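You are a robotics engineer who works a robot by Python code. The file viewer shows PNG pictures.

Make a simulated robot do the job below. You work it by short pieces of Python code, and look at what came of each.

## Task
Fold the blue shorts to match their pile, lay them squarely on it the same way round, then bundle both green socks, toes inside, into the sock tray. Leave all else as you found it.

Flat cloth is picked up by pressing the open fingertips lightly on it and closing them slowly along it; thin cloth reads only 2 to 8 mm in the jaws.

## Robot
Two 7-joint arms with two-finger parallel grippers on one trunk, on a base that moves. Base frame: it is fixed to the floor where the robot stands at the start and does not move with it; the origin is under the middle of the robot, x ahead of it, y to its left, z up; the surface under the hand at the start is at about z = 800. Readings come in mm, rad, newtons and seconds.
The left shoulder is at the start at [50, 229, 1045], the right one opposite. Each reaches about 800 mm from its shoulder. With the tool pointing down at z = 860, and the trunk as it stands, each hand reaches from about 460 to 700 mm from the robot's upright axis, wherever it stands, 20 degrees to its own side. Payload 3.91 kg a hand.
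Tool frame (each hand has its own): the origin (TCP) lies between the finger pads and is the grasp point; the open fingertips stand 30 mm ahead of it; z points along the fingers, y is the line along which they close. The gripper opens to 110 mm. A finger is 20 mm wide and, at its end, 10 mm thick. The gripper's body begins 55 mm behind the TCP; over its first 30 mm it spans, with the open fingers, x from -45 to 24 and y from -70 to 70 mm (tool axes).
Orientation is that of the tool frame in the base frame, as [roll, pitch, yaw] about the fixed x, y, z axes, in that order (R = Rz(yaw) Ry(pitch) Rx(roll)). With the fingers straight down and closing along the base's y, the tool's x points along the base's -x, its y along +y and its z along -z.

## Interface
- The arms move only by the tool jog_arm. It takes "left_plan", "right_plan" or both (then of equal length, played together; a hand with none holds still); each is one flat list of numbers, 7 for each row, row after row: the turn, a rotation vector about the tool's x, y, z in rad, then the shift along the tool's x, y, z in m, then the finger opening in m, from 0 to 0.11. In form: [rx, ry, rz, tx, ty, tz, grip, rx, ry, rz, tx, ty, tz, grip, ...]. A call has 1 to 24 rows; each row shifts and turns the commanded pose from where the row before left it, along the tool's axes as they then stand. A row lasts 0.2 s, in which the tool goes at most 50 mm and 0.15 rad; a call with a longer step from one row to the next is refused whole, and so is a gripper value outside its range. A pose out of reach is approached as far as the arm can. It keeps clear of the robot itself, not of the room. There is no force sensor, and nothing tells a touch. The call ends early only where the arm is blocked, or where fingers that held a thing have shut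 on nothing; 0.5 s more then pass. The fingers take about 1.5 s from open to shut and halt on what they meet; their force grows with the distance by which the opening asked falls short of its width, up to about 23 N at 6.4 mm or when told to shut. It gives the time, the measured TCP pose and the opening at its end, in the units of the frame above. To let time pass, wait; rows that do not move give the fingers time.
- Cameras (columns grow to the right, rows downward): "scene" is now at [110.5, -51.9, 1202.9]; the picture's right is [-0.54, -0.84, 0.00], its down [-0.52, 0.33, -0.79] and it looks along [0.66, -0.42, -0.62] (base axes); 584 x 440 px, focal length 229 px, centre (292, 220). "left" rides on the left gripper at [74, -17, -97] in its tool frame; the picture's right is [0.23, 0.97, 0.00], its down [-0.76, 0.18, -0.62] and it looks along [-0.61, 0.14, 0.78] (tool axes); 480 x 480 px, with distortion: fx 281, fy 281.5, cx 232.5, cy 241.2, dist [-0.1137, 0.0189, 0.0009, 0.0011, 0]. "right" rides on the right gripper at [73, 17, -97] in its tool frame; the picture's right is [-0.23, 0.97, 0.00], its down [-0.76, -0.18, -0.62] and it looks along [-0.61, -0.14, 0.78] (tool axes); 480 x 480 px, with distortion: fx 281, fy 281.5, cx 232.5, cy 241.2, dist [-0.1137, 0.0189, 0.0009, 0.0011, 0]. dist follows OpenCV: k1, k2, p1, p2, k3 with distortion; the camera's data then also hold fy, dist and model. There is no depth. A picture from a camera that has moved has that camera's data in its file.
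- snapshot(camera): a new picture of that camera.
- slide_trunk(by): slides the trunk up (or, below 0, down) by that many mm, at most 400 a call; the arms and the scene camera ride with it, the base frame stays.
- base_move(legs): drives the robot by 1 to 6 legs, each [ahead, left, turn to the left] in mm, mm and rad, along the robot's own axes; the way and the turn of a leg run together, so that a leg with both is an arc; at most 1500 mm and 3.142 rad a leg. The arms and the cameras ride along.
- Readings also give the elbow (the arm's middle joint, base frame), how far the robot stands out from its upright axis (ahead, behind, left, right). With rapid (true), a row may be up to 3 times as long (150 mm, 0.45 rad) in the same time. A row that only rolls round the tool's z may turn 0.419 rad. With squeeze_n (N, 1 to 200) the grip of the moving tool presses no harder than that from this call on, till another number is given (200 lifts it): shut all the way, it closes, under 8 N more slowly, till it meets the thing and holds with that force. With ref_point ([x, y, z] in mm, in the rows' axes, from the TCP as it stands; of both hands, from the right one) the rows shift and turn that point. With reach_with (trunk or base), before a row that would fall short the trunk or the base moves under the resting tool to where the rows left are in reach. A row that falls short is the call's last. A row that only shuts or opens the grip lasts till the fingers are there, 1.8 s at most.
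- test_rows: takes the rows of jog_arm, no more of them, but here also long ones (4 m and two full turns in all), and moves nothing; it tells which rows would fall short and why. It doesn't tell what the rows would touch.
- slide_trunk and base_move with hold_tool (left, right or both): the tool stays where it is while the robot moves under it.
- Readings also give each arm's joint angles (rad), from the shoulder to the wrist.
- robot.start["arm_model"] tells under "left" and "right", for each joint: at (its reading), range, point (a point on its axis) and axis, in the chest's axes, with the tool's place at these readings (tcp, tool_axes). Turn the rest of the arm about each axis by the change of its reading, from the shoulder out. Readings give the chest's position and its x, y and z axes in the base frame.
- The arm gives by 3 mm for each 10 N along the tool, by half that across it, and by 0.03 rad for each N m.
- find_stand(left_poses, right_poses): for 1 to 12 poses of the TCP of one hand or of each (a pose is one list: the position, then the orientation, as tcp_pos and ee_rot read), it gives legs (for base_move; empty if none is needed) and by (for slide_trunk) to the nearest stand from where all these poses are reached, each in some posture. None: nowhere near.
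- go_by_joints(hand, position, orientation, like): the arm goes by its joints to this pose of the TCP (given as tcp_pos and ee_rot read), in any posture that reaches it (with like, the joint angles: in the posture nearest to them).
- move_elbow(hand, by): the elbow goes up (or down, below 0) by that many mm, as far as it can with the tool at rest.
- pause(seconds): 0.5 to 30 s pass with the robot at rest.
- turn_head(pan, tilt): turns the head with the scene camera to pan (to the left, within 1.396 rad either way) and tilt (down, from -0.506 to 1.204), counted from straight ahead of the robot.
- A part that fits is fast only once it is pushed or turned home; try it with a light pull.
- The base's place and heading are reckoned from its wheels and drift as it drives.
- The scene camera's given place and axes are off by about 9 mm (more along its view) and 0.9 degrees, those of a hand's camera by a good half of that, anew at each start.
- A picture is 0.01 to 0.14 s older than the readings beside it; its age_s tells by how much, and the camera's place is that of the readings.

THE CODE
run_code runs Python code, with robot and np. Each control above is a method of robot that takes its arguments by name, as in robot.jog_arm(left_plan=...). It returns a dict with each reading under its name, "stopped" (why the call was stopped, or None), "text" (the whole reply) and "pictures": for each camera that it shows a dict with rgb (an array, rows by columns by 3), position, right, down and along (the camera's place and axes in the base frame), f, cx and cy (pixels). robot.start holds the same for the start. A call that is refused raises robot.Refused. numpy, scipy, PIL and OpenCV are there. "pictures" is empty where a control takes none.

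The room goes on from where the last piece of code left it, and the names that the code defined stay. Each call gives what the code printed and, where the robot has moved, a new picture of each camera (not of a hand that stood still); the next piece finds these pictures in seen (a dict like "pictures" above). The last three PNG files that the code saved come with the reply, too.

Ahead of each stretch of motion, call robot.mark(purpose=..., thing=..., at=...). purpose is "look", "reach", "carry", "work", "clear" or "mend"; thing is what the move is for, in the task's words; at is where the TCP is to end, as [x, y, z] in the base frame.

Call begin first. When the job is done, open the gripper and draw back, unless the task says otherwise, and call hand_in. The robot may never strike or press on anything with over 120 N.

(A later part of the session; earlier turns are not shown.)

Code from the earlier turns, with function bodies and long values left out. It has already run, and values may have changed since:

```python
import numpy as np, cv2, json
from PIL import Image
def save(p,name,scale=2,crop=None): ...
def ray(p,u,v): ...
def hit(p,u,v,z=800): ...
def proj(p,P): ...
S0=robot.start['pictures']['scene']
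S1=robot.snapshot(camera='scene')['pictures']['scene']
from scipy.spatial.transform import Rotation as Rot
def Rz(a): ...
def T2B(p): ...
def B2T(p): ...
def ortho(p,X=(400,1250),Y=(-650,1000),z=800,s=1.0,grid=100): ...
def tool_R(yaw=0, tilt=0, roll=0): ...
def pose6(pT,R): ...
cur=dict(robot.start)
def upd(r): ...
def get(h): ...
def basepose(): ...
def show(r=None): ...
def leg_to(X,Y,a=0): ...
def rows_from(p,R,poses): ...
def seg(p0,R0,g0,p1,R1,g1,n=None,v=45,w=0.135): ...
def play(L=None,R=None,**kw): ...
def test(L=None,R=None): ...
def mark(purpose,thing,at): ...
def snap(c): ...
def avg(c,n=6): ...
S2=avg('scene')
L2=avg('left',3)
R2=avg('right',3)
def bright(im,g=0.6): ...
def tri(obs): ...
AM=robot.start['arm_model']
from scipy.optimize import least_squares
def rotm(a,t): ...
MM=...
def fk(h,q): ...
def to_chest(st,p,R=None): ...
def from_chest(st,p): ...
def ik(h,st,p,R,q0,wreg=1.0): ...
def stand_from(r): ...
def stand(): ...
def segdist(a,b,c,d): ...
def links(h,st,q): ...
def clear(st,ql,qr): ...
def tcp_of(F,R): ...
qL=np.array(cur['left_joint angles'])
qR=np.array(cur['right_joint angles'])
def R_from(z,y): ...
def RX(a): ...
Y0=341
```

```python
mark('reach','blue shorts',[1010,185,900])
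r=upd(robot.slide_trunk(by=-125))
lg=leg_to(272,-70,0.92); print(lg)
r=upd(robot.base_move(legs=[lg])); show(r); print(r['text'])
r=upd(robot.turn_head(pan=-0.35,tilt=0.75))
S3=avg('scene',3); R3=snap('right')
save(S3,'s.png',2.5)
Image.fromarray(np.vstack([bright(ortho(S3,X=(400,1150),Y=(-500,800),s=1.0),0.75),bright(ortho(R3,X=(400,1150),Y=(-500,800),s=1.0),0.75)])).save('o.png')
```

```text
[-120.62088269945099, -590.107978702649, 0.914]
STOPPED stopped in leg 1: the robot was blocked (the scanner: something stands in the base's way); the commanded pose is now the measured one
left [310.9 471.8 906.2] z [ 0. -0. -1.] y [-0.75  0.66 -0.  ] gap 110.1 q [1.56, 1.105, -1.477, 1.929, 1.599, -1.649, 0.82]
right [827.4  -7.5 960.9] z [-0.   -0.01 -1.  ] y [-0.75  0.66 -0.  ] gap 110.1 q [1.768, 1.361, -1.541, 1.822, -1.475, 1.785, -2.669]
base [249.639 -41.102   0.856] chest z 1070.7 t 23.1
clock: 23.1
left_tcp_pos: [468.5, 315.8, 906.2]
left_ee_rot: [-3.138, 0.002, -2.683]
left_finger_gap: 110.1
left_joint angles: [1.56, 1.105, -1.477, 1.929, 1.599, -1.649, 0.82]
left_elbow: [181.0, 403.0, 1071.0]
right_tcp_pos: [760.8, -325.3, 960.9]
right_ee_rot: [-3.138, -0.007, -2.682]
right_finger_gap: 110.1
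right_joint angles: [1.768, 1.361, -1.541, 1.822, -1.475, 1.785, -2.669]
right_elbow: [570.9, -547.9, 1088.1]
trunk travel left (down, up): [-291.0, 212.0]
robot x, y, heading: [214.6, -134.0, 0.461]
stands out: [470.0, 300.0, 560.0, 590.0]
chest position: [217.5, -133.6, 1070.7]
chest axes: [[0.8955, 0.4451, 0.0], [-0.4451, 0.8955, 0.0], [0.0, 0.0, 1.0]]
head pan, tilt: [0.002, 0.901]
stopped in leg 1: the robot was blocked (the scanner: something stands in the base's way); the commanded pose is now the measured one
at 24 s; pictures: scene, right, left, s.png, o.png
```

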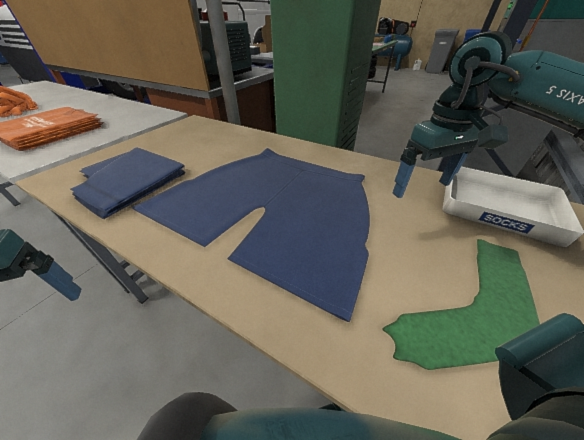

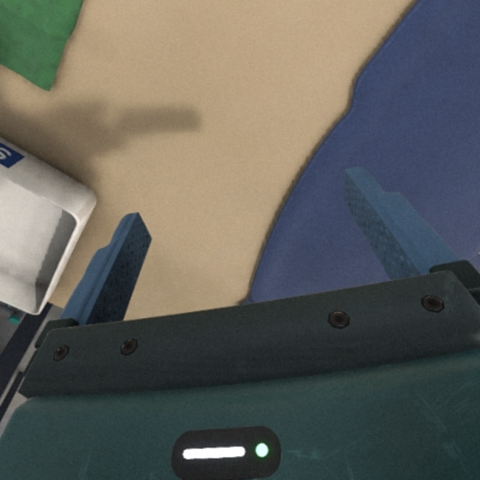

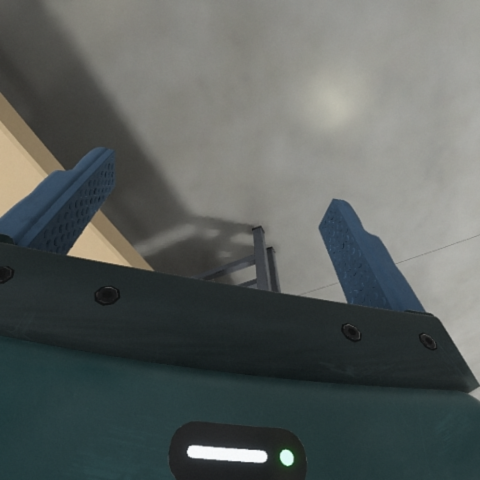

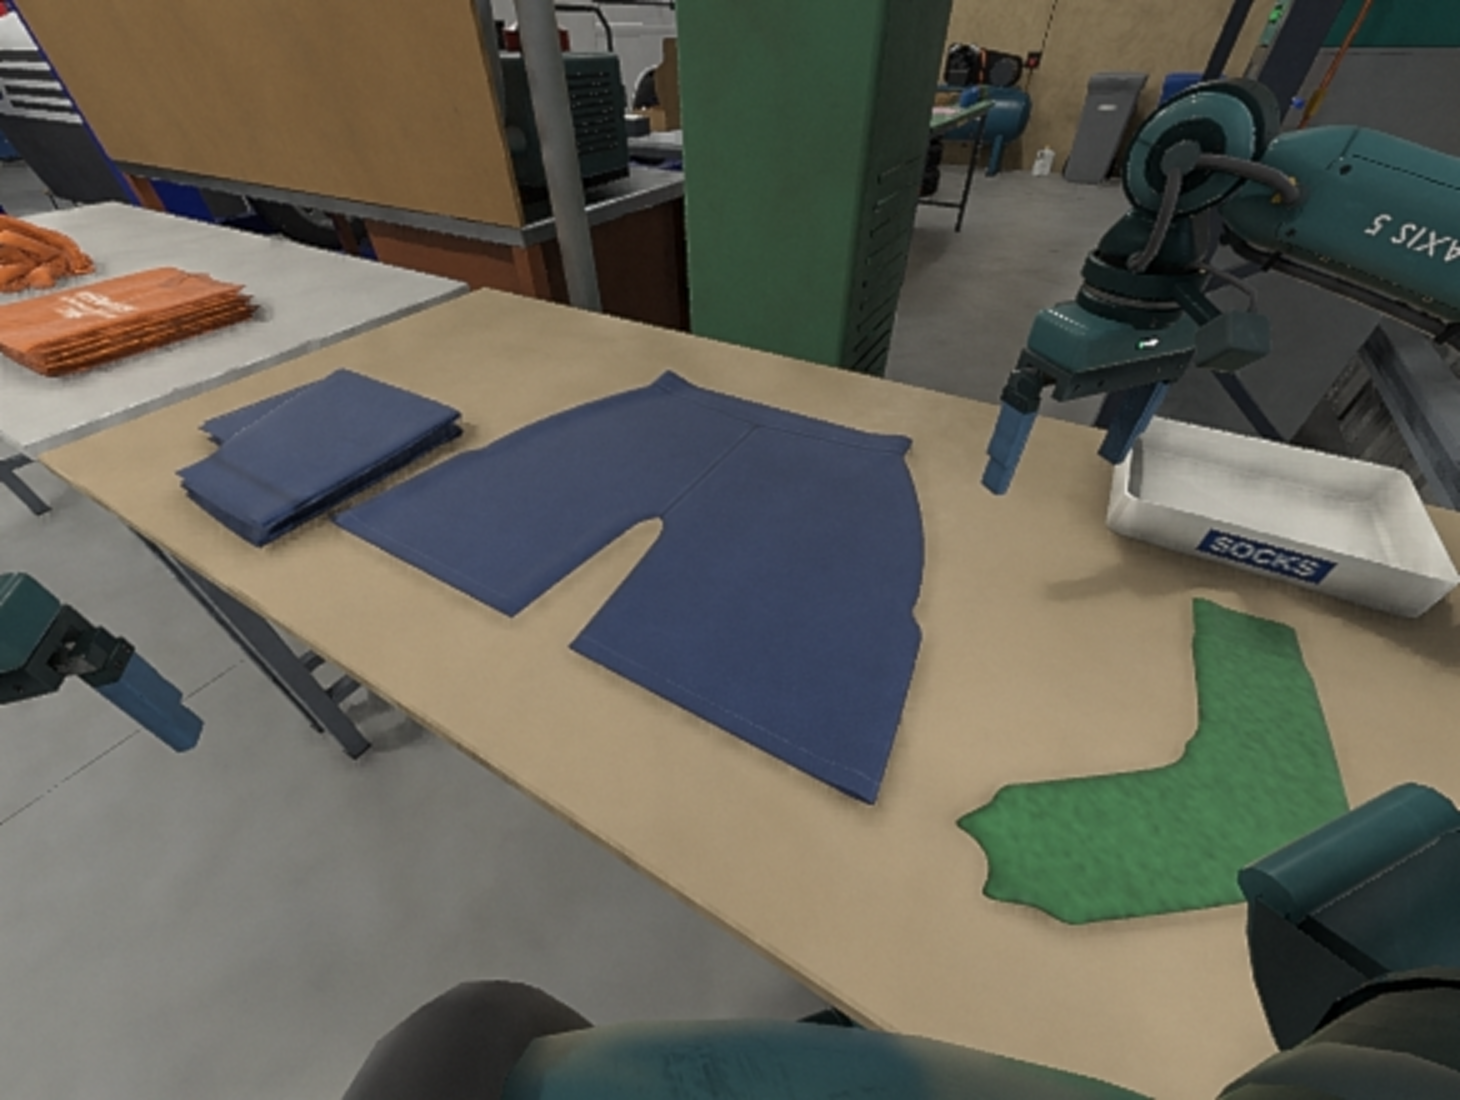

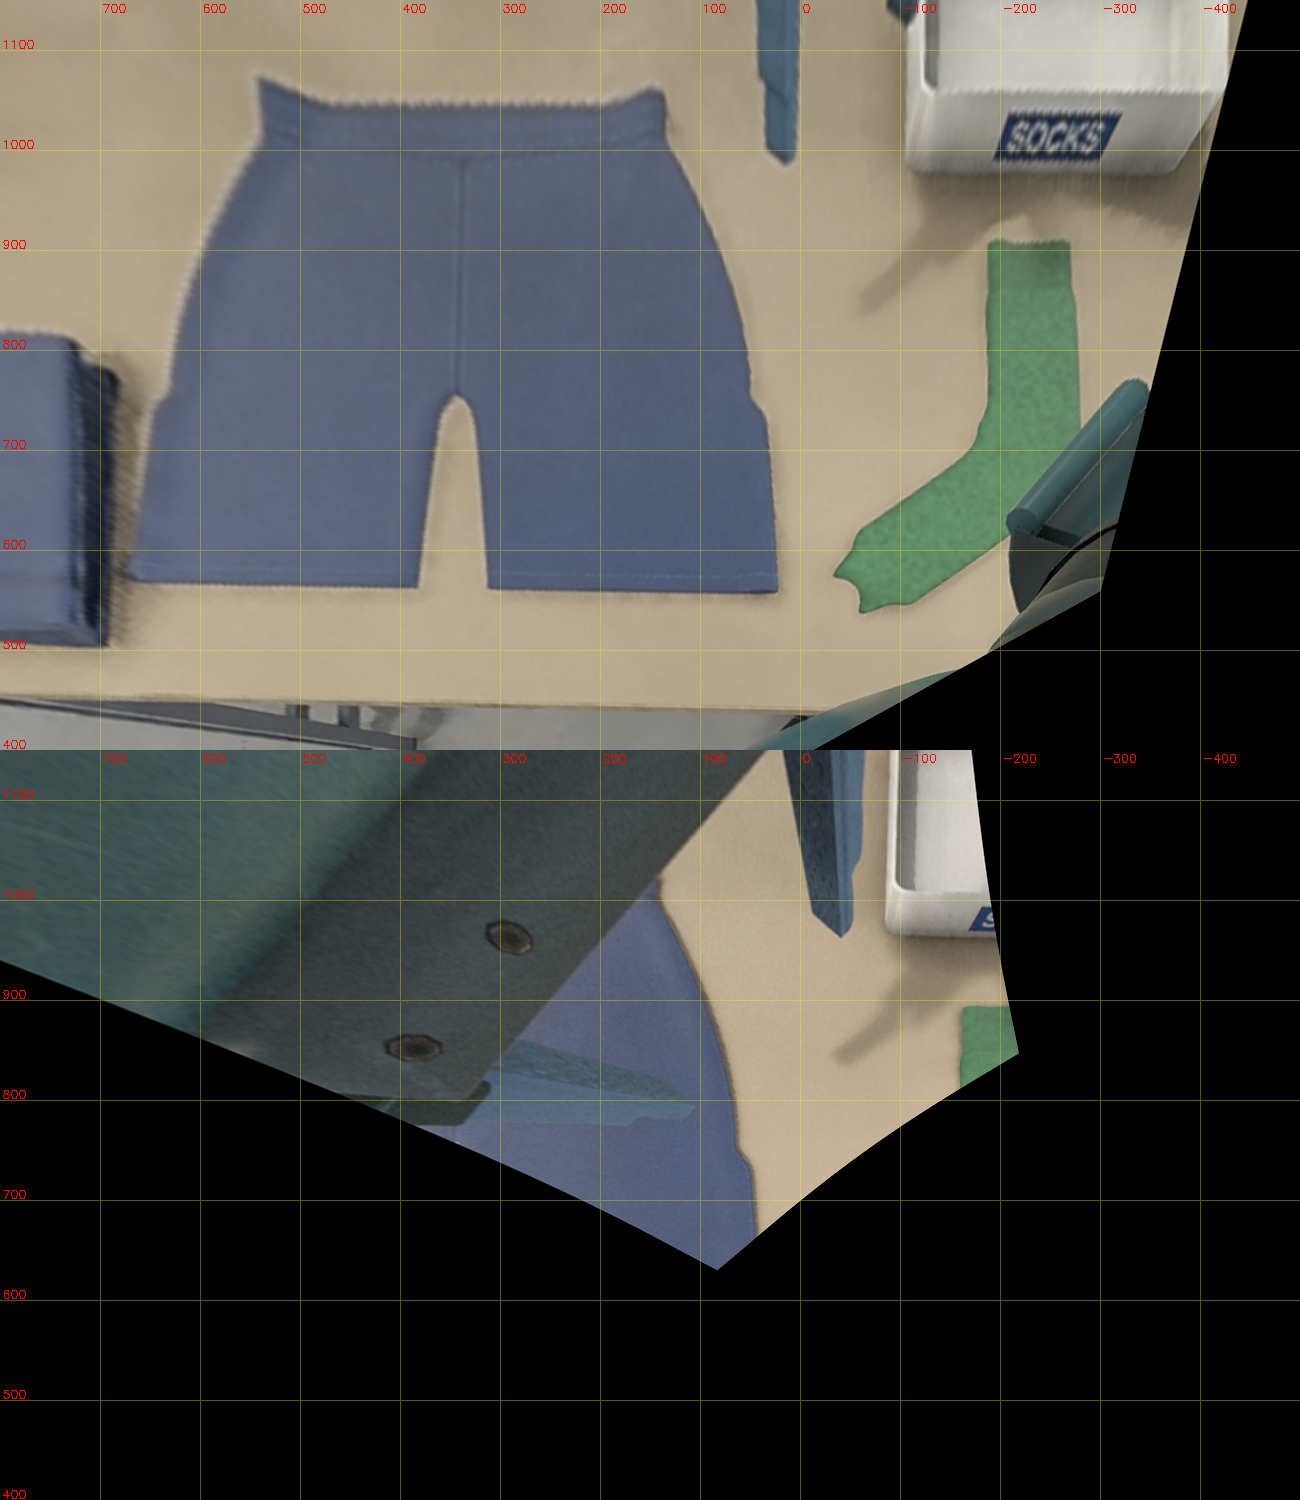

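```python
RrA=tool_R(0.45,0.38); RlA=tool_R(0.08,0)
st=stand(); print(np.round(st,2))
qL=np.array(cur['left_joint angles']); qR=np.array(cur['right_joint angles'])
qr,er=ik('right',st,tcp_of([1020,175,802],RrA),RrA,qR); ql,el=ik('left',st,tcp_of([585,60,802],RlA),RlA,qL)
print(qr.round(2),er,ql.round(2),el,clear(st,ql,qr))
pl,Rl=get('left'); pr,Rr=get('right')
n=13
Lp=seg(pl,Rl,110,tcp_of([585,60,865],RlA),RlA,55,n); Rp=seg(pr,Rr,110,tcp_of([1015,175,865],RrA),RrA,55,n)
print(test(Lp+[(tcp_of([585,60,802],RlA),RlA,55)],Rp+[(tcp_of([1020,175,802],RrA),RrA,55)]))
```

```text
[ 2.5216e+02 -3.9620e+01  8.6000e-01  1.0707e+03]
[ 1.47  0.73 -1.62  0.85 -1.76  1.11 -2.56] 0.012698543969965677 [ 1.43 -0.32 -1.62  1.45  1.44 -1.55  1.  ] 0.00892304494241501 188.51957673701477
every row is in reach
at 24 s; pictures: scene
```

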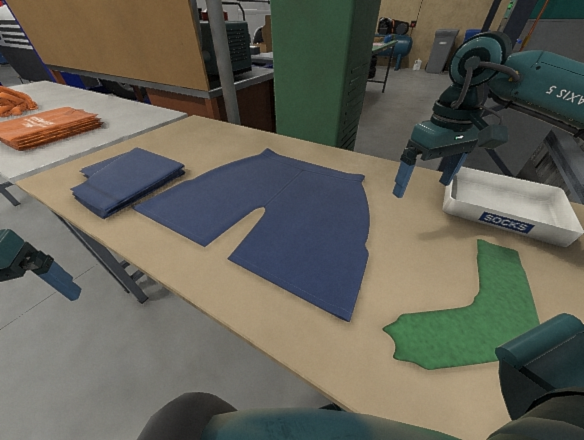

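```python
mark('reach','blue shorts',tcp_of([1015,175,865],RrA))
r=play(Lp,Rp); show(r)
S4=avg('scene',3); R4=avg('right',3); L4=avg('left',3)
save(bright(R4['rgb'],.75),'r.png',2.5); save(bright(L4['rgb'],.75),'l.png',2.5)
Image.fromarray(np.hstack([bright(ortho(L4,X=(480,730),Y=(-50,200),s=3,grid=20),0.7),bright(ortho(R4,X=(900,1150),Y=(50,300),s=3,grid=20),0.7)])).save('o.png')
```

```text
left [585.3  59.6 895.3] z [-0.01  0.   -1.  ] y [-0.08  1.    0.  ] gap 55.0 q [1.566, -0.33, -1.518, 1.45, 1.564, -1.627, 1.005]
right [1004.6  169.8  893.3] z [ 0.33  0.16 -0.93] y [-0.44  0.9   0.  ] gap 55.0 q [1.573, 0.766, -1.576, 0.92, -1.773, 1.248, -2.548]
base [249.639 -41.102   0.856] chest z 1070.1 t 27.4
at 27 s; pictures: scene, right, left, r.png, l.png, o.png
```

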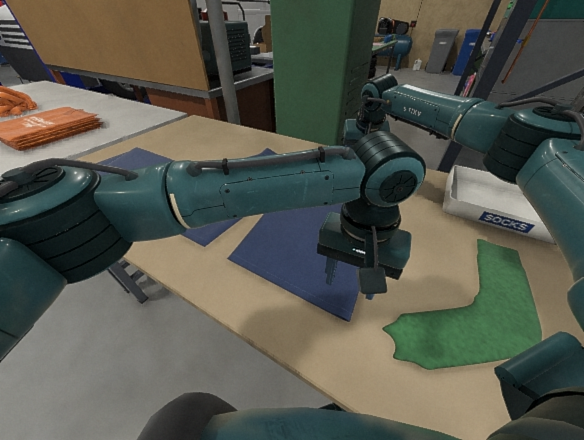

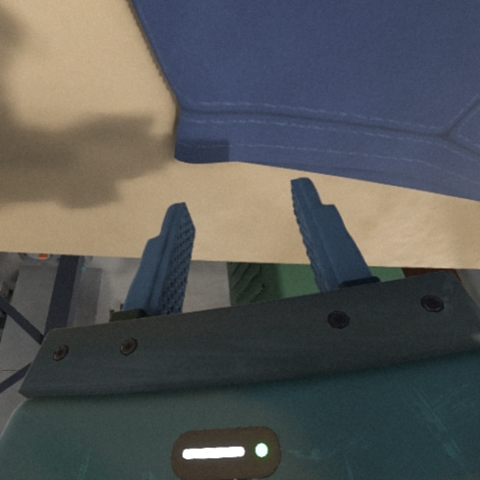

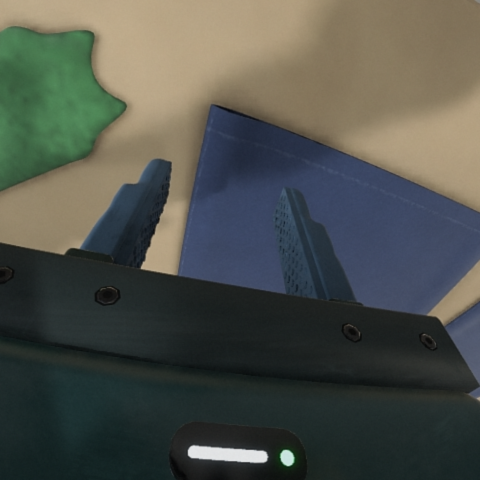

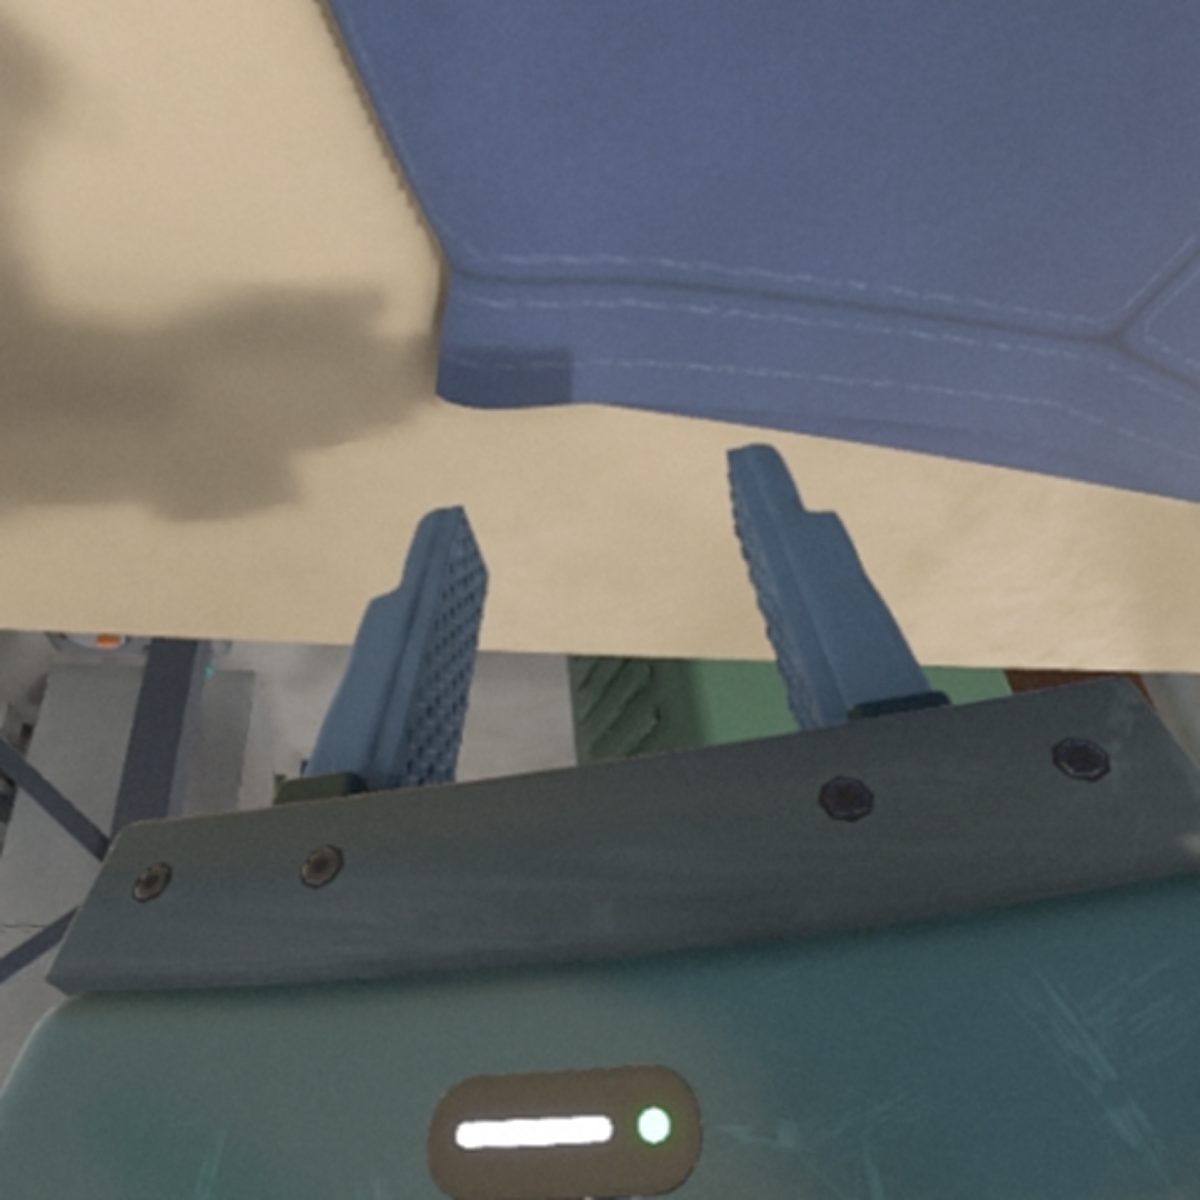

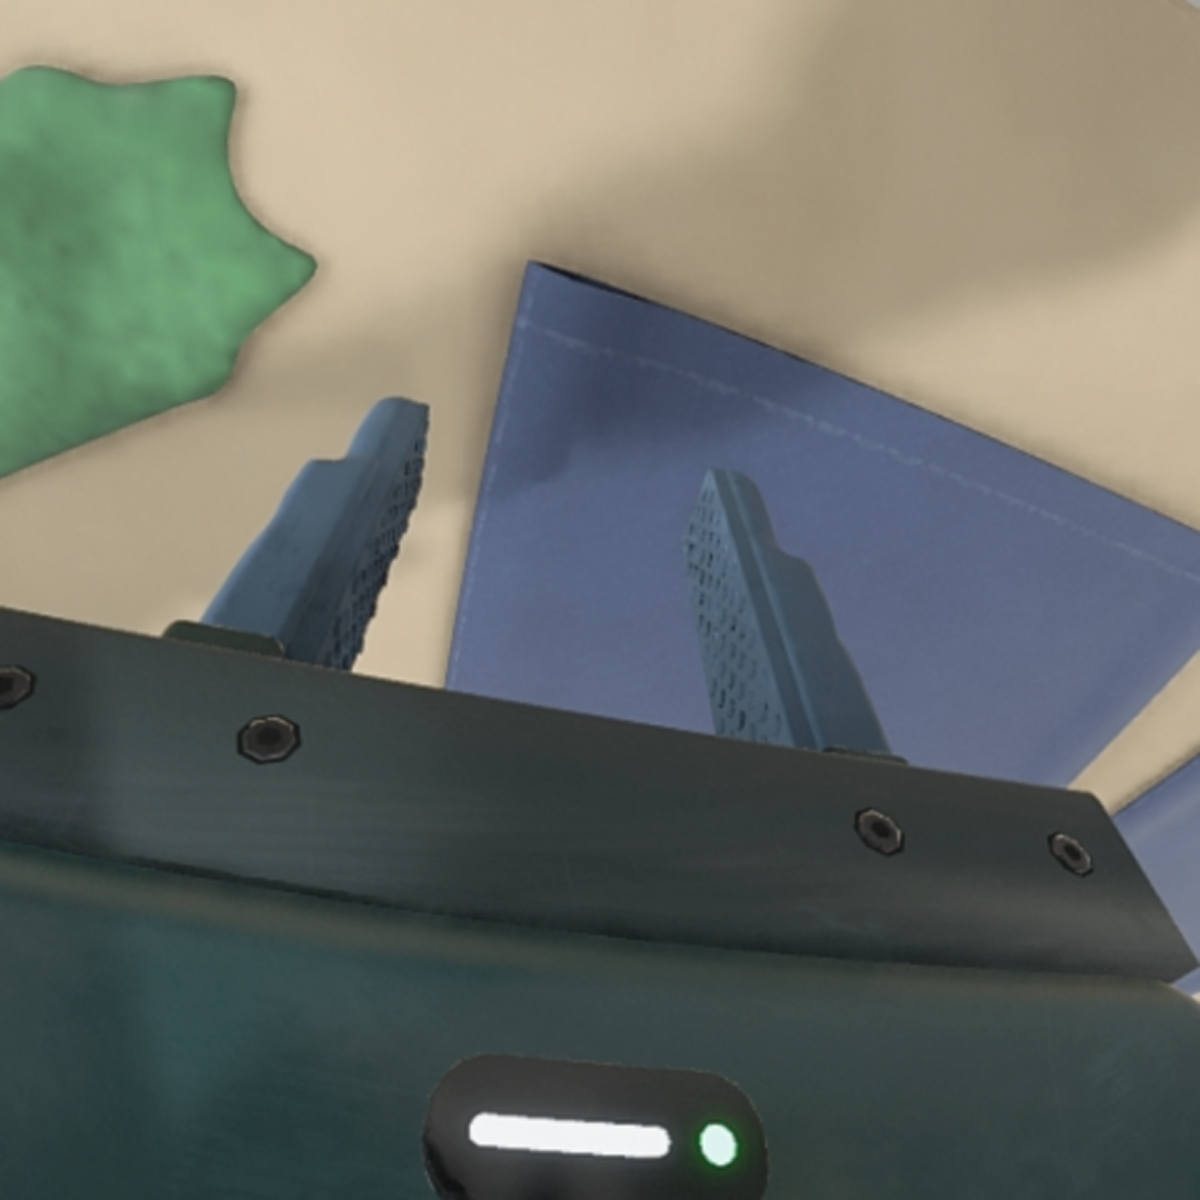

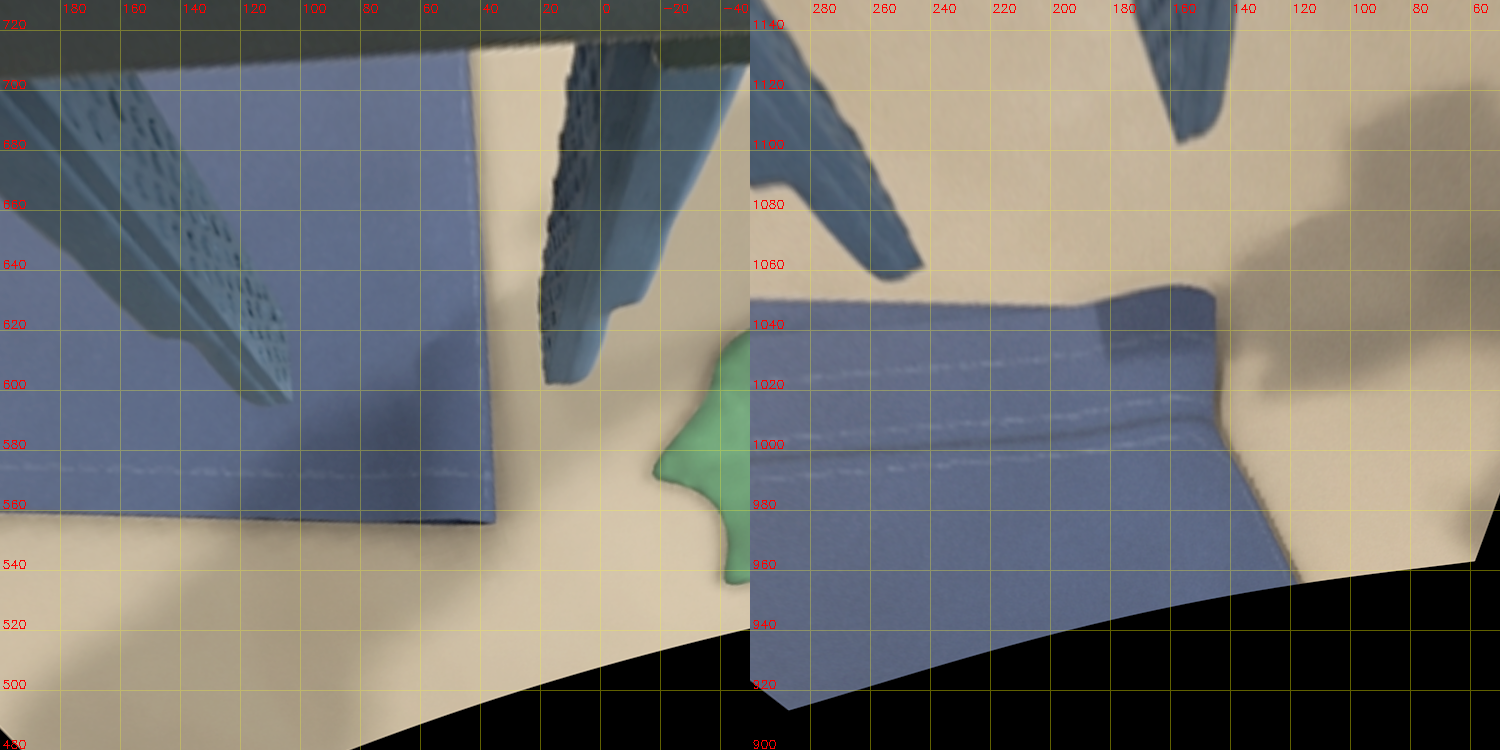

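```python
R0=robot.start['pictures']['right']; L0=robot.start['pictures']['left']
V={'S0':(S0,'scene',0),'S1':(S1,'scene',0),'S2':(S2,'scene',1),'S3':(S3,'scene',2),'R0':(R0,'right',0),'R2':(R2,'right',1),'R3':(R3,'right',2),'R4':(R4,'right',2),'L2':(L2,'left',1),'L4':(L4,'left',2)}
k=1/2.5
def P_(u,v,s=2.5,o=(0,0)): return ((u+.5)/s-.5+o[0],(v+.5)/s-.5+o[1])
OBS={'A':dict(S0=P_(618,607),S1=P_(1023,688),S2=P_(1187,627),S3=P_(874,804),R2=P_(1026,274,5,(0,80)),L4=P_(529,261)),
'B':dict(S0=P_(314,643),S2=P_(912,623),S3=P_(569,647),R2=(412.5,97.5)),
'C':dict(S1=P_(698,572),S2=P_(845,622),S3=P_(513,617),R2=(461,90)),
'D':dict(S1=P_(538,511),S2=P_(580,614),S3=P_(333,520),L2=P_(303,269)),
'E':dict(R4=P_(445,272),S2=P_(968,376),S3=P_(903,455)),
'F':dict(L4=P_(316,265),S3=P_(957,823),S0=P_(673,589),S1=P_(1091,702),R2=P_(863,372,5,(0,80)),R0=(418,188)),
'G':dict(L4=P_(234,80),S3=P_(984,893),S0=P_(703,611),R2=P_(735,272,5,(0,80))),
'I':dict(S3=P_(1196,598),S0=P_(750,438),S1=P_(1254,568),S2=P_(1215,422),R3=(50,89),R2=P_(792,1138,5,(0,80))),
'J':dict(S0=P_(831,567),S1=P_(1342,785),R0=(269,203),R2=P_(371,517,5,(0,80))),
'K':dict(S0=P_(862,588),R0=(257,160),R2=P_(250,416,5,(0,80))),
'M':dict(R4=P_(1113,340),S2=P_(530,188,8,(270,130)),S3=P_(757,428)),
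'N':dict(S2=P_(1106,505),S3=P_(922,632),S0=P_(606,516),R2=P_(1195,752,5,(0,80)),R3=(356,77)),
'pFL':dict(S2=P_(362,778,9,(100,170)),L2=P_(809,294),S3=P_(176,472)),
'pFR':dict(S2=P_(1060,803,9,(100,170)),L2=P_(350,158),S3=P_(261,524)),
'pBR':dict(S2=P_(1058,880,9,(100,170)),L2=P_(366,122),S3=P_(261,546),S1=P_(482,526)),
'pKR':dict(S2=P_(1212,130,9,(100,170)),L2=P_(326,660),S3=P_(461,412),S1=P_(619,440)),
'pKL':dict(S2=P_(450,114,9,(100,170)),S3=P_(341,369)),
'pH':dict(S2=P_(110,546,9,(100,170)),L2=P_(941,514),S3=P_(200,429)),
'tFL':dict(S2=P_(74,703),S3=P_(38,455)),
'tKL':dict(S2=P_(386,306),S3=P_(483,288)),
}
flat={'A':3,'B':3,'C':3,'D':3,'E':4,'F':3,'G':3,'I':3,'J':3,'K':3,'M':4,'N':3,'tFL':0,'tKL':0}
FT={'right':[((10,-27.5,30),P_(462,506)),((10,27.5,30),P_(727,451)),((10,-55,30),(135,212)),((10,55,30),(345,170))],
    'left':[((10,-27.5,30),P_(428,406)),((10,27.5,30),P_(711,467)),((10,-55,30),P_(289,376)),((10,55,30),P_(835,496))]}
def corr(p,d):
    M=np.stack([p['right'],p['down'],p['along']],1); q=dict(p)
    M2=M@Rot.from_rotvec(d[3:6]).as_matrix()
    q['position']=p['position']+M@d[:3]; q['right'],q['down'],q['along']=M2.T; return q
def in_tool(p,h):
    pos=np.array(cur[h+'_tcp_pos']); R=Rot.from_euler('xyz',cur[h+'_ee_rot']).as_matrix(); q=dict(p)
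    q['position']=R.T@(p['position']-pos)
    for a in('right','down','along'): q[a]=R.T@p[a]
    return q
CT={'right':in_tool(R4,'right'),'left':in_tool(L4,'left')}
names=list(OBS); hv=[v for v in V if v[0]!='S']; cams=['scene','left','right']
def unpack(x):
    C={c:x[6*i:6*i+6] for i,c in enumerate(cams)}; o=x[18:24].reshape(2,3); zt=x[24]
    H=x[25:25+3*len(hv)].reshape(-1,3); P=x[25+3*len(hv):].reshape(-1,3); return C,o,zt,H,P
def res(x):
    C,o,zt,H,P=unpack(x); out=[]
    W={v:corr(V[v][0],C[V[v][1]]) for v in V}
    for i,v in enumerate(hv): W[v]['position']=W[v]['position']+H[i]
    for i,n in enumerate(names):
        for v,uv in OBS[n].items():
            s=V[v][2]; Q=P[i] if s==2 else Rz(o[s,2])@P[i]+[o[s,0],o[s,1],0]
            out+=list((proj(W[v],Q)[0]-uv)/0.8)
        if n in flat: out.append((P[i,2]-zt-flat[n])/1.5)
    for h in FT:
        q=corr(CT[h],C[h])
        for X,uv in FT[h]: out+=list((proj(q,X)[0]-uv)/2.5)
    for c,s in zip(cams,(1,.6,.6)): out+=list(C[c][:3]/(5*s))+list(C[c][3:]/(0.009*s))
    out+=list((o/[8,8,.01]).ravel())+list(H.ravel()/2)+[(zt-800)/8]
    return np.array(out)
x0=np.r_[np.zeros(24),800,np.zeros(3*len(hv)),np.concatenate([hit(V[list(OBS[n])[0]][0],*list(OBS[n].values())[0]) for n in names])]
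s=least_squares(res,x0,loss='soft_l1',x_scale='jac'); CAL,o,zt,H,P=unpack(s.x)
print(np.sqrt(np.mean(res(s.x)**2)),'zt',zt); print({c:np.round(v,4) for c,v in CAL.items()}); print(o.round(3)); print(dict(zip(hv,H.round(1).tolist())))
PT={n:B2T(p) for n,p in zip(names,P)}
for n in names: print(n,PT[n].round(1))
for h in FT:
    print([ (proj(corr(CT[h],CAL[h]),X)[0]-uv).round(1) for X,uv in FT[h]])
cov=np.linalg.inv(s.jac.T@s.jac); print('sd zt',np.sqrt(cov[24,24]))
```

```text
2.7730250874694162 zt 793.8848905489748
{'scene': array([-5.53180e+00,  7.86710e+00,  1.77179e+01,  1.11000e-02,
       -3.20000e-03,  8.50000e-03]), 'left': array([ 4.1925e+00,  5.8634e+00,  3.5783e+00,  5.4000e-03,  1.0000e-04,
       -2.7000e-03]), 'right': array([-3.9171e+00, -3.6411e+00, -4.1451e+00,  5.0000e-04,  1.0000e-03,
        1.1000e-03])}
[[ 1.511e+00 -7.758e+00  1.300e-02]
 [-2.543e+00 -5.370e-01  4.000e-03]]
{'R0': [0.4, -1.2, 2.8], 'R2': [-1.0, 0.8, 1.1], 'R3': [1.3, -0.3, 1.9], 'R4': [0.1, 2.8, -1.1], 'L2': [-2.7, -0.4, -1.8], 'L4': [-4.7, -3.9, 0.1]}
A [558.1  35.6 798. ]
B [565.1 317.9 797. ]
C [566.3 387.4 796.5]
D [575.5 668.5 796.9]
E [1005.   142.5  797.6]
F [575.7 -19.2 794.2]
G [537.4 -43.5 797. ]
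I [ 892.1 -170.3  797.7]
J [ 579.4 -188.   797.2]
K [ 538.5 -208.2  797. ]
M [985.8 343.7 797.8]
N [729.   46.2 796.5]
pFL [531.  885.5 818. ]
pFR [522.6 692.8 820. ]
pBR [510.5 693.  799.9]
pKR [789.2 691.2 822.3]
pKL [801.8 967.2 819.3]
pH [ 616.8 1003.3  810.3]
tFL [ 477.3 1143.9  794. ]
tKL [1232.2 1129.1  793.8]
[array([ 0.3, -0.8]), array([-1.9, -0.4]), array([ 2.7, -0.3]), array([-1.8, -1. ])]
[array([2.9, 1.1]), array([-0.1,  0.6]), array([0.8, 1.6]), array([0.2, 0.6])]
sd zt 2.5764597099831725
at 27 s; pictures: none, as the robot has not moved
```

```python
def report(x):
    C,o,zt,H,P=unpack(x)
    W={v:corr(V[v][0],C[V[v][1]]) for v in V}
    for i,v in enumerate(hv): W[v]['position']=W[v]['position']+H[i]
    for i,n in enumerate(names):
        L=[]
        for v,uv in OBS[n].items():
            s_=V[v][2]; Q=P[i] if s_==2 else Rz(o[s_,2])@P[i]+[o[s_,0],o[s_,1],0]
            L.append(f"{v}:{(proj(W[v],Q)[0]-uv).round(1)}")
        print(n,' '.join(L))
report(s.x)
```

```text
A S0:[0.8 0.2] S1:[0.1 0.6] S2:[-0.3 -0.3] S3:[-0.2 -0. ] R2:[0.1 0. ] L4:[0.  0.1]
B S0:[-0.4  0.6] S2:[-0.1 -0.6] S3:[ 0.1 -0.5] R2:[-0.4 -0.2]
C S1:[1.4 0.4] S2:[ 0.1 -0.4] S3:[-0.1  0.1] R2:[ 0.4 -0.1]
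D S1:[-0.8 -0.1] S2:[ 0.1 -0. ] S3:[0.1 0.4] L2:[-0.1  0.2]
E R4:[0.2 0. ] S2:[ 0.9 -0.2] S3:[0.6 0.2]
F L4:[-0.1 -0.5] S3:[ 0.1 -0.5] S0:[0.2 1. ] S1:[0.1 0.3] R2:[0.1 0.3] R0:[ 0.4 32. ]
G L4:[-0.2  0.2] S3:[-0.1  0. ] S0:[-0.3  0.2] R2:[-0.1 -0.4]
I S3:[-0.3  0.2] S0:[0.2 0.5] S1:[-0.2  0.4] S2:[ 0.  -0.3] R3:[-0.2  0. ] R2:[ 0.3 -0.1]
J S0:[-0.7 -0.2] S1:[-0.1 -1.1] R0:[-0.4 -0.8] R2:[-0.   0.1]
K S0:[-0.5  0.3] R0:[-0.1  0.1] R2:[-0.2 -0. ]
M R4:[-0.1 -0.1] S2:[-0.1  0. ] S3:[-0.1 -1.5]
N S2:[0.6 0.9] S3:[0.1 0.3] S0:[ 0.  -0.2] R2:[0.1 0.3] R3:[0.1 0.2]
pFL S2:[-0.2  0.1] L2:[-0.2  0.2] S3:[-0.5  0.5]
pFR S2:[-1.1 -0.3] L2:[-0.2 -0. ] S3:[0.2 0.5]
pBR S2:[ 0.1 -0.5] L2:[ 0.2 -0.2] S3:[-0.2  0.1] S1:[ 1.5 -0.2]
pKR S2:[ 0.  -0.2] L2:[ 0.1 -0.2] S3:[-0.   0.1] S1:[ 0.3 -0.7]
pKL S2:[-0.  0.] S3:[ 0. -0.]
pH S2:[-0.3 -0.1] L2:[ 0.  -0.5] S3:[ 1.1 -2.5]
tFL S2:[-0.1 -0.2] S3:[0.  0.4]
tKL S2:[0.1 0.2] S3:[-0.1 -0.5]
at 27 s; pictures: none, as the robot has not moved
```

```python
OBS['G']['R0']=OBS['F'].pop('R0'); OBS['pH'].pop('S3')
s=least_squares(res,s.x,loss='soft_l1',x_scale='jac'); CAL,o,zt,H,P=unpack(s.x); PT={n:B2T(p) for n,p in zip(names,P)}
print(np.sqrt(np.mean(res(s.x)**2)),zt)
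def C(p,c): return corr(p,CAL[c])
def pic(c,n=3): return C(avg(c,n),c)
def hT(p,u,v,z=798,s=2.5): return B2T(hit(p,*P_(u,v,s),z)).round(1)
L4c=C(L4,'left'); R4c=C(R4,'right')
print('hem',hT(L4c,529,261),hT(L4c,500,400),hT(L4c,470,550),hT(L4c,900,405))
print('waist',hT(R4c,445,272),hT(R4c,437,395,802),hT(R4c,600,404),hT(R4c,1000,462))
def Fof(h):
    p,R=get(h); return p+30*R[:,2]
eL=hT(L4c,500,400)[1]; eR=hT(R4c,445,272)[1]
RrA=tool_R(0.25,0.38); RlA=tool_R(0.06,0)
FL=np.array([hT(L4c,529,261)[0]+22,eL+5,799.])+27.5*RlA[:,1]
FR=np.array([1031,eR+6,802.])+27.5*RrA[:,1]
print(FL,FR)
pl,Rl=get('left'); pr,Rr=get('right')
up=np.array([0,0,1.])
Lp=seg(pl,Rl,55,tcp_of(FL+15*up,RlA),RlA,55,2)+seg(tcp_of(FL+15*up,RlA),RlA,55,tcp_of(FL,RlA),RlA,55,3)
Rp=seg(pr,Rr,55,tcp_of(FR+15*up,RrA),RrA,55,2)+seg(tcp_of(FR+15*up,RrA),RrA,55,tcp_of(FR,RrA),RrA,55,3)
mark('reach','blue shorts',tcp_of(FR,RrA))
r=play(Lp,Rp); show(r); print(Fof('left')-FL,Fof('right')-FR)
R5=pic('right'); L5=pic('left')
save(np.hstack([bright(L5['rgb'][60:330,80:400],.7),bright(R5['rgb'][60:330,80:400],.7)]),'a.png',2.8)
```

```text
0.6436929004609696 793.574783008586
hem [560.7  41.  798. ] [599.9  43.2 798. ] [653.3  46.2 798. ] [564.4 154.9 798. ]
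waist [1006.6  139.8  798. ] [1043.9  140.7  802. ] [1044.1  189.6  798. ] [1045.1  345.3  798. ]
[581.05098982  75.65051485 799.        ] [1024.19639112  172.4450916   802.        ]
left [580.9  76.  832.3] z [ 0.  0. -1.] y [-0.06  1.    0.  ] gap 55.0 q [1.484, -0.278, -1.653, 1.484, 1.487, -1.506, 0.972]
right [1013.7  169.6  832.5] z [ 0.36  0.09 -0.93] y [-0.25  0.97 -0.  ] gap 54.9 q [1.473, 0.686, -1.611, 0.796, -1.826, 1.164, -2.353]
base [249.639 -41.102   0.856] chest z 1069.8 t 28.7
[-0.01582149  0.44885714  3.3005686 ] [ 0.38658018 -0.08246786  2.68482943]
at 29 s; pictures: scene, right, left, a.png
```

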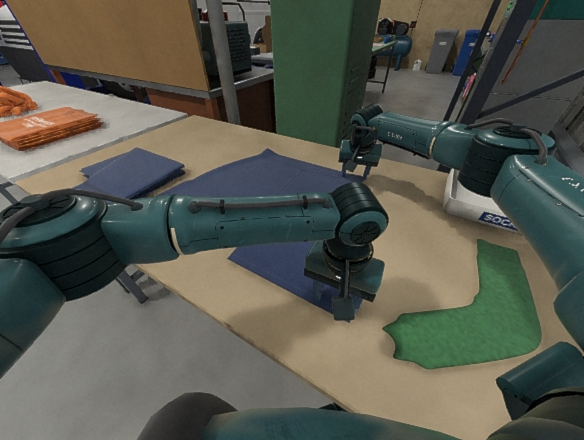

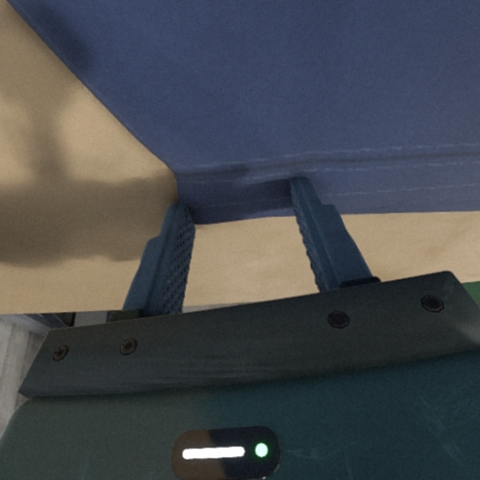

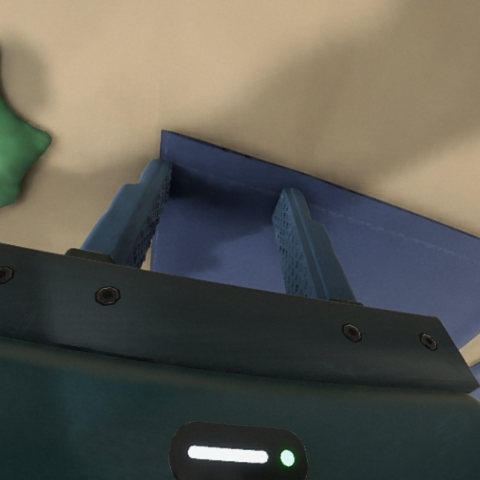

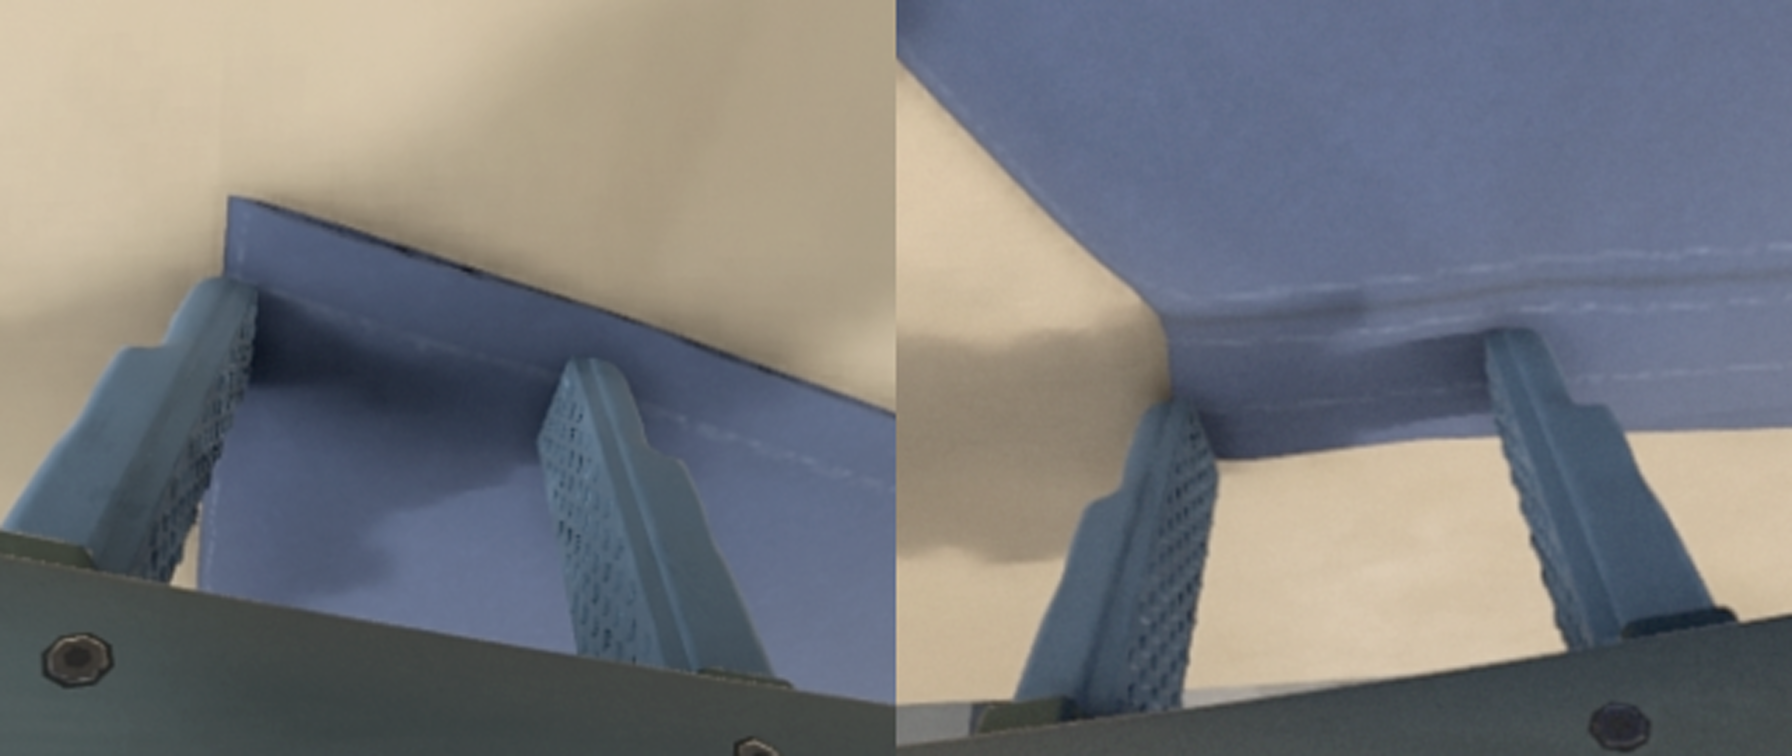

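```python
def pinch_rows(g0,side,step=6,gend=8,dz=0):
    rows=[]; g=g0
    while g-step>12:
        g-=step; rows.append([0,0,0,0,side*step/2000,0,g/1000])
    rows.append([0,0,0,0,side*(g-gend)/2000,0,0.0]); rows.append([0,0,0,0,0,0,0.0]); rows.append([0,0,0,0,0,0,0.0])
    return sum(rows,[])
mark('work','blue shorts',tcp_of(FR+23*RrA[:,1],RrA))
r=upd(robot.jog_arm(left_plan=pinch_rows(55,1),right_plan=pinch_rows(55,1))); show(r); print(Fof('left'),Fof('right'))
R5=pic('right'); L5=pic('left')
save(np.hstack([bright(L5['rgb'][60:330,80:400],.7),bright(R5['rgb'][60:330,80:400],.7)]),'a.png',2.8)
```

```text
left [579.9  98.2 832.6] z [ 0.01 -0.   -1.  ] y [-0.05  1.   -0.  ] gap 9.9 q [1.485, -0.215, -1.648, 1.513, 1.482, -1.499, 0.932]
right [1007.7  192.2  832.8] z [ 0.36  0.09 -0.93] y [-0.25  0.97 -0.01] gap 7.0 q [1.477, 0.606, -1.611, 0.712, -1.826, 1.173, -2.358]
base [249.639 -41.102   0.856] chest z 1069.5 t 30.8
[580.2261729   98.16991501 802.60219802] [1018.67910572  194.79169077  804.98539861]
at 31 s; pictures: scene, right, left, a.png
```

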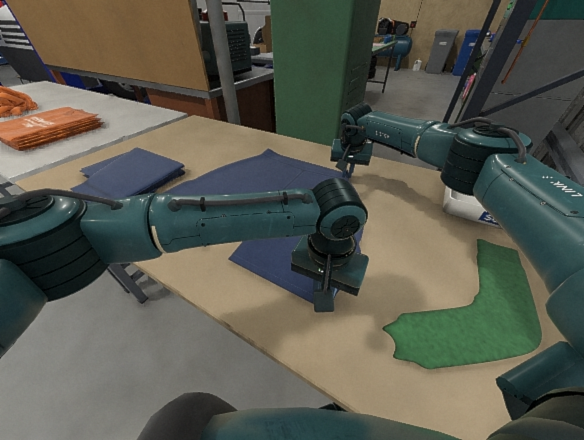

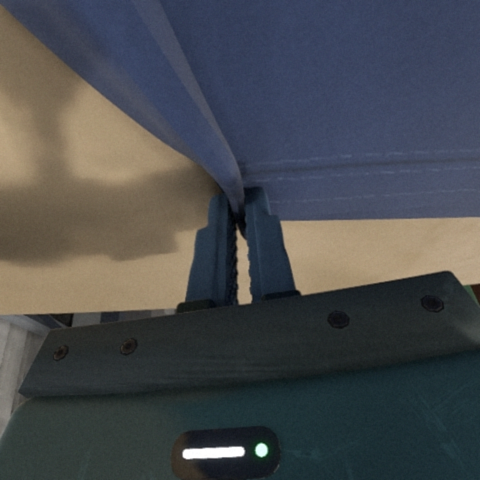

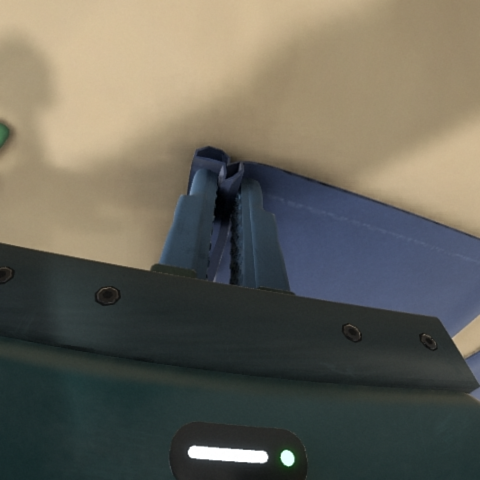

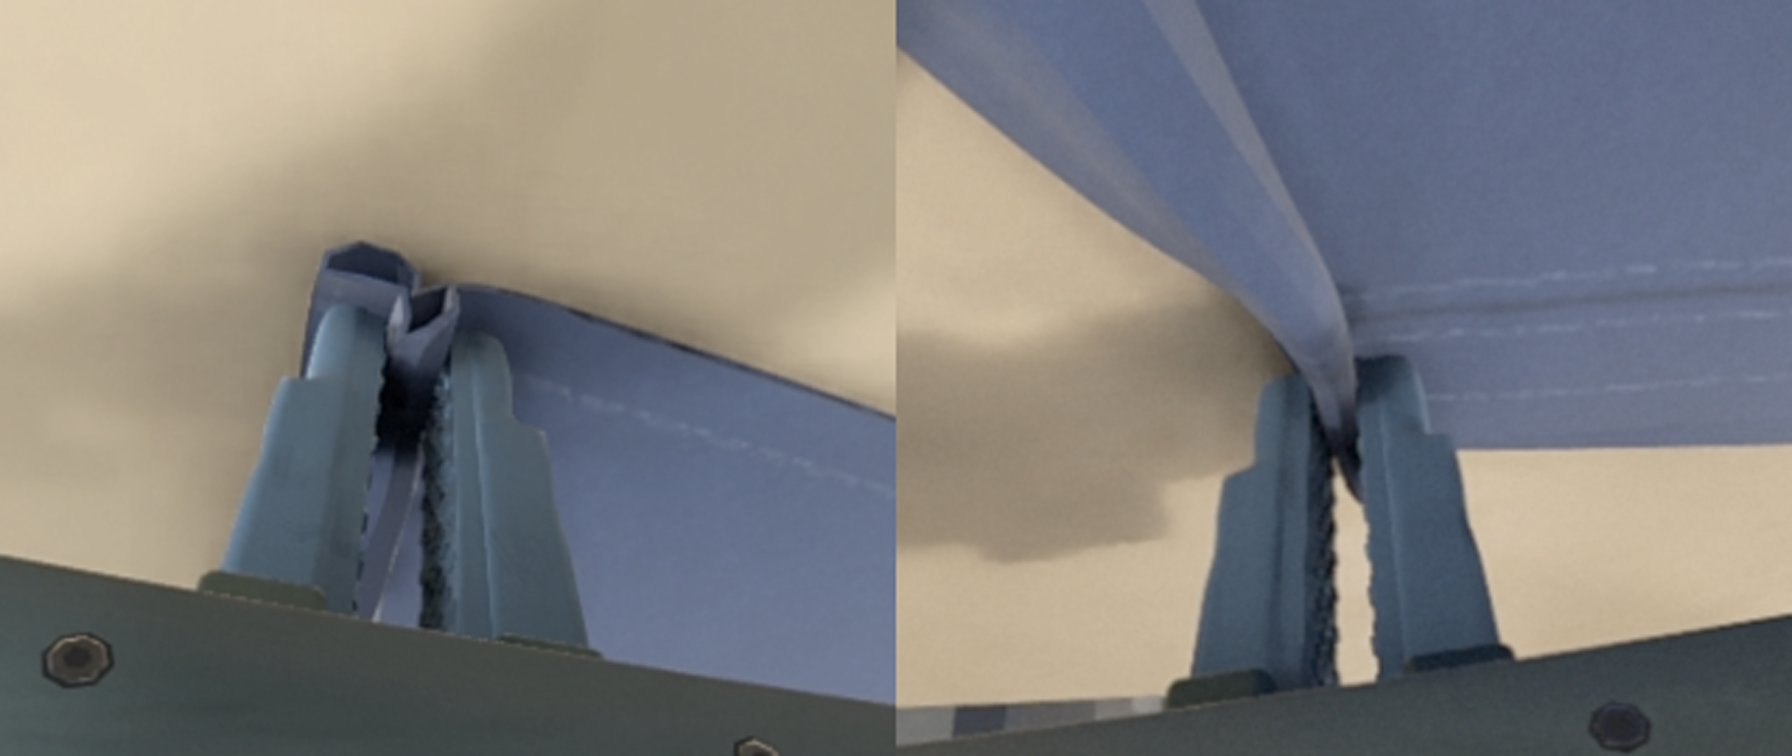

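```python
def arc(h,Yc,a0,a1,L0,L1,R1,n,X1=None,g=0):
    # fingertip path about the fold line; angle 0 = right side, pi = left side
    p,R0=get(h); F0=Fof(h); out=[]
    rv=Rot.from_matrix(R0.T@R1).as_rotvec()
    for k in range(1,n+1):
        t=k/n; a=a0+(a1-a0)*t; L=L0+(L1-L0)*t; R=R0@Rot.from_rotvec(rv*t).as_matrix()
        X=F0[0] if X1 is None else F0[0]+(X1-F0[0])*t
        out.append((tcp_of([X,Yc-L*np.cos(a),803+L*np.sin(a)],R),R,g))
    return out
YcL,YcR=355,344
n=10
Lp=arc('left',YcL,0,0.60,YcL-98.2,249,tool_R(0.06,0),n,X1=583)
Rp=arc('right',YcR,0,0.80,YcR-194.8,143,tool_R(0.25,0.5),n,X1=1018)
print(test(Lp,Rp))
mark('work','blue shorts',Rp[-1][0])
r=play(Lp,Rp); show(r); print(Fof('left'),Fof('right'))
S5=pic('scene'); R5=pic('right'); L5=pic('left')
save(np.hstack([bright(L5['rgb'],.7),bright(R5['rgb'],.7)]),'a.png',1.8); save(bright(S5['rgb'],.7),'s.png',4,(130,90,470,350))
```

```text
every row is in reach
left [583.9 150.4 969.2] z [-0.01 -0.   -1.  ] y [-0.06  1.   -0.  ] gap 3.0 q [1.691, -0.127, -1.412, 1.461, 1.681, -1.73, 0.813]
right [1004.4  240.4  928.9] z [ 0.46  0.12 -0.88] y [-0.25  0.97  0.01] gap 6.6 q [1.628, 0.506, -1.613, 0.668, -1.881, 1.244, -2.321]
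base [249.639 -41.102   0.856] chest z 1070.9 t 33.3
[583.69282457 150.30713213 939.20077304] [1018.2242761   244.09947259  902.51577623]
at 34 s; pictures: scene, right, left, a.png, s.png
```

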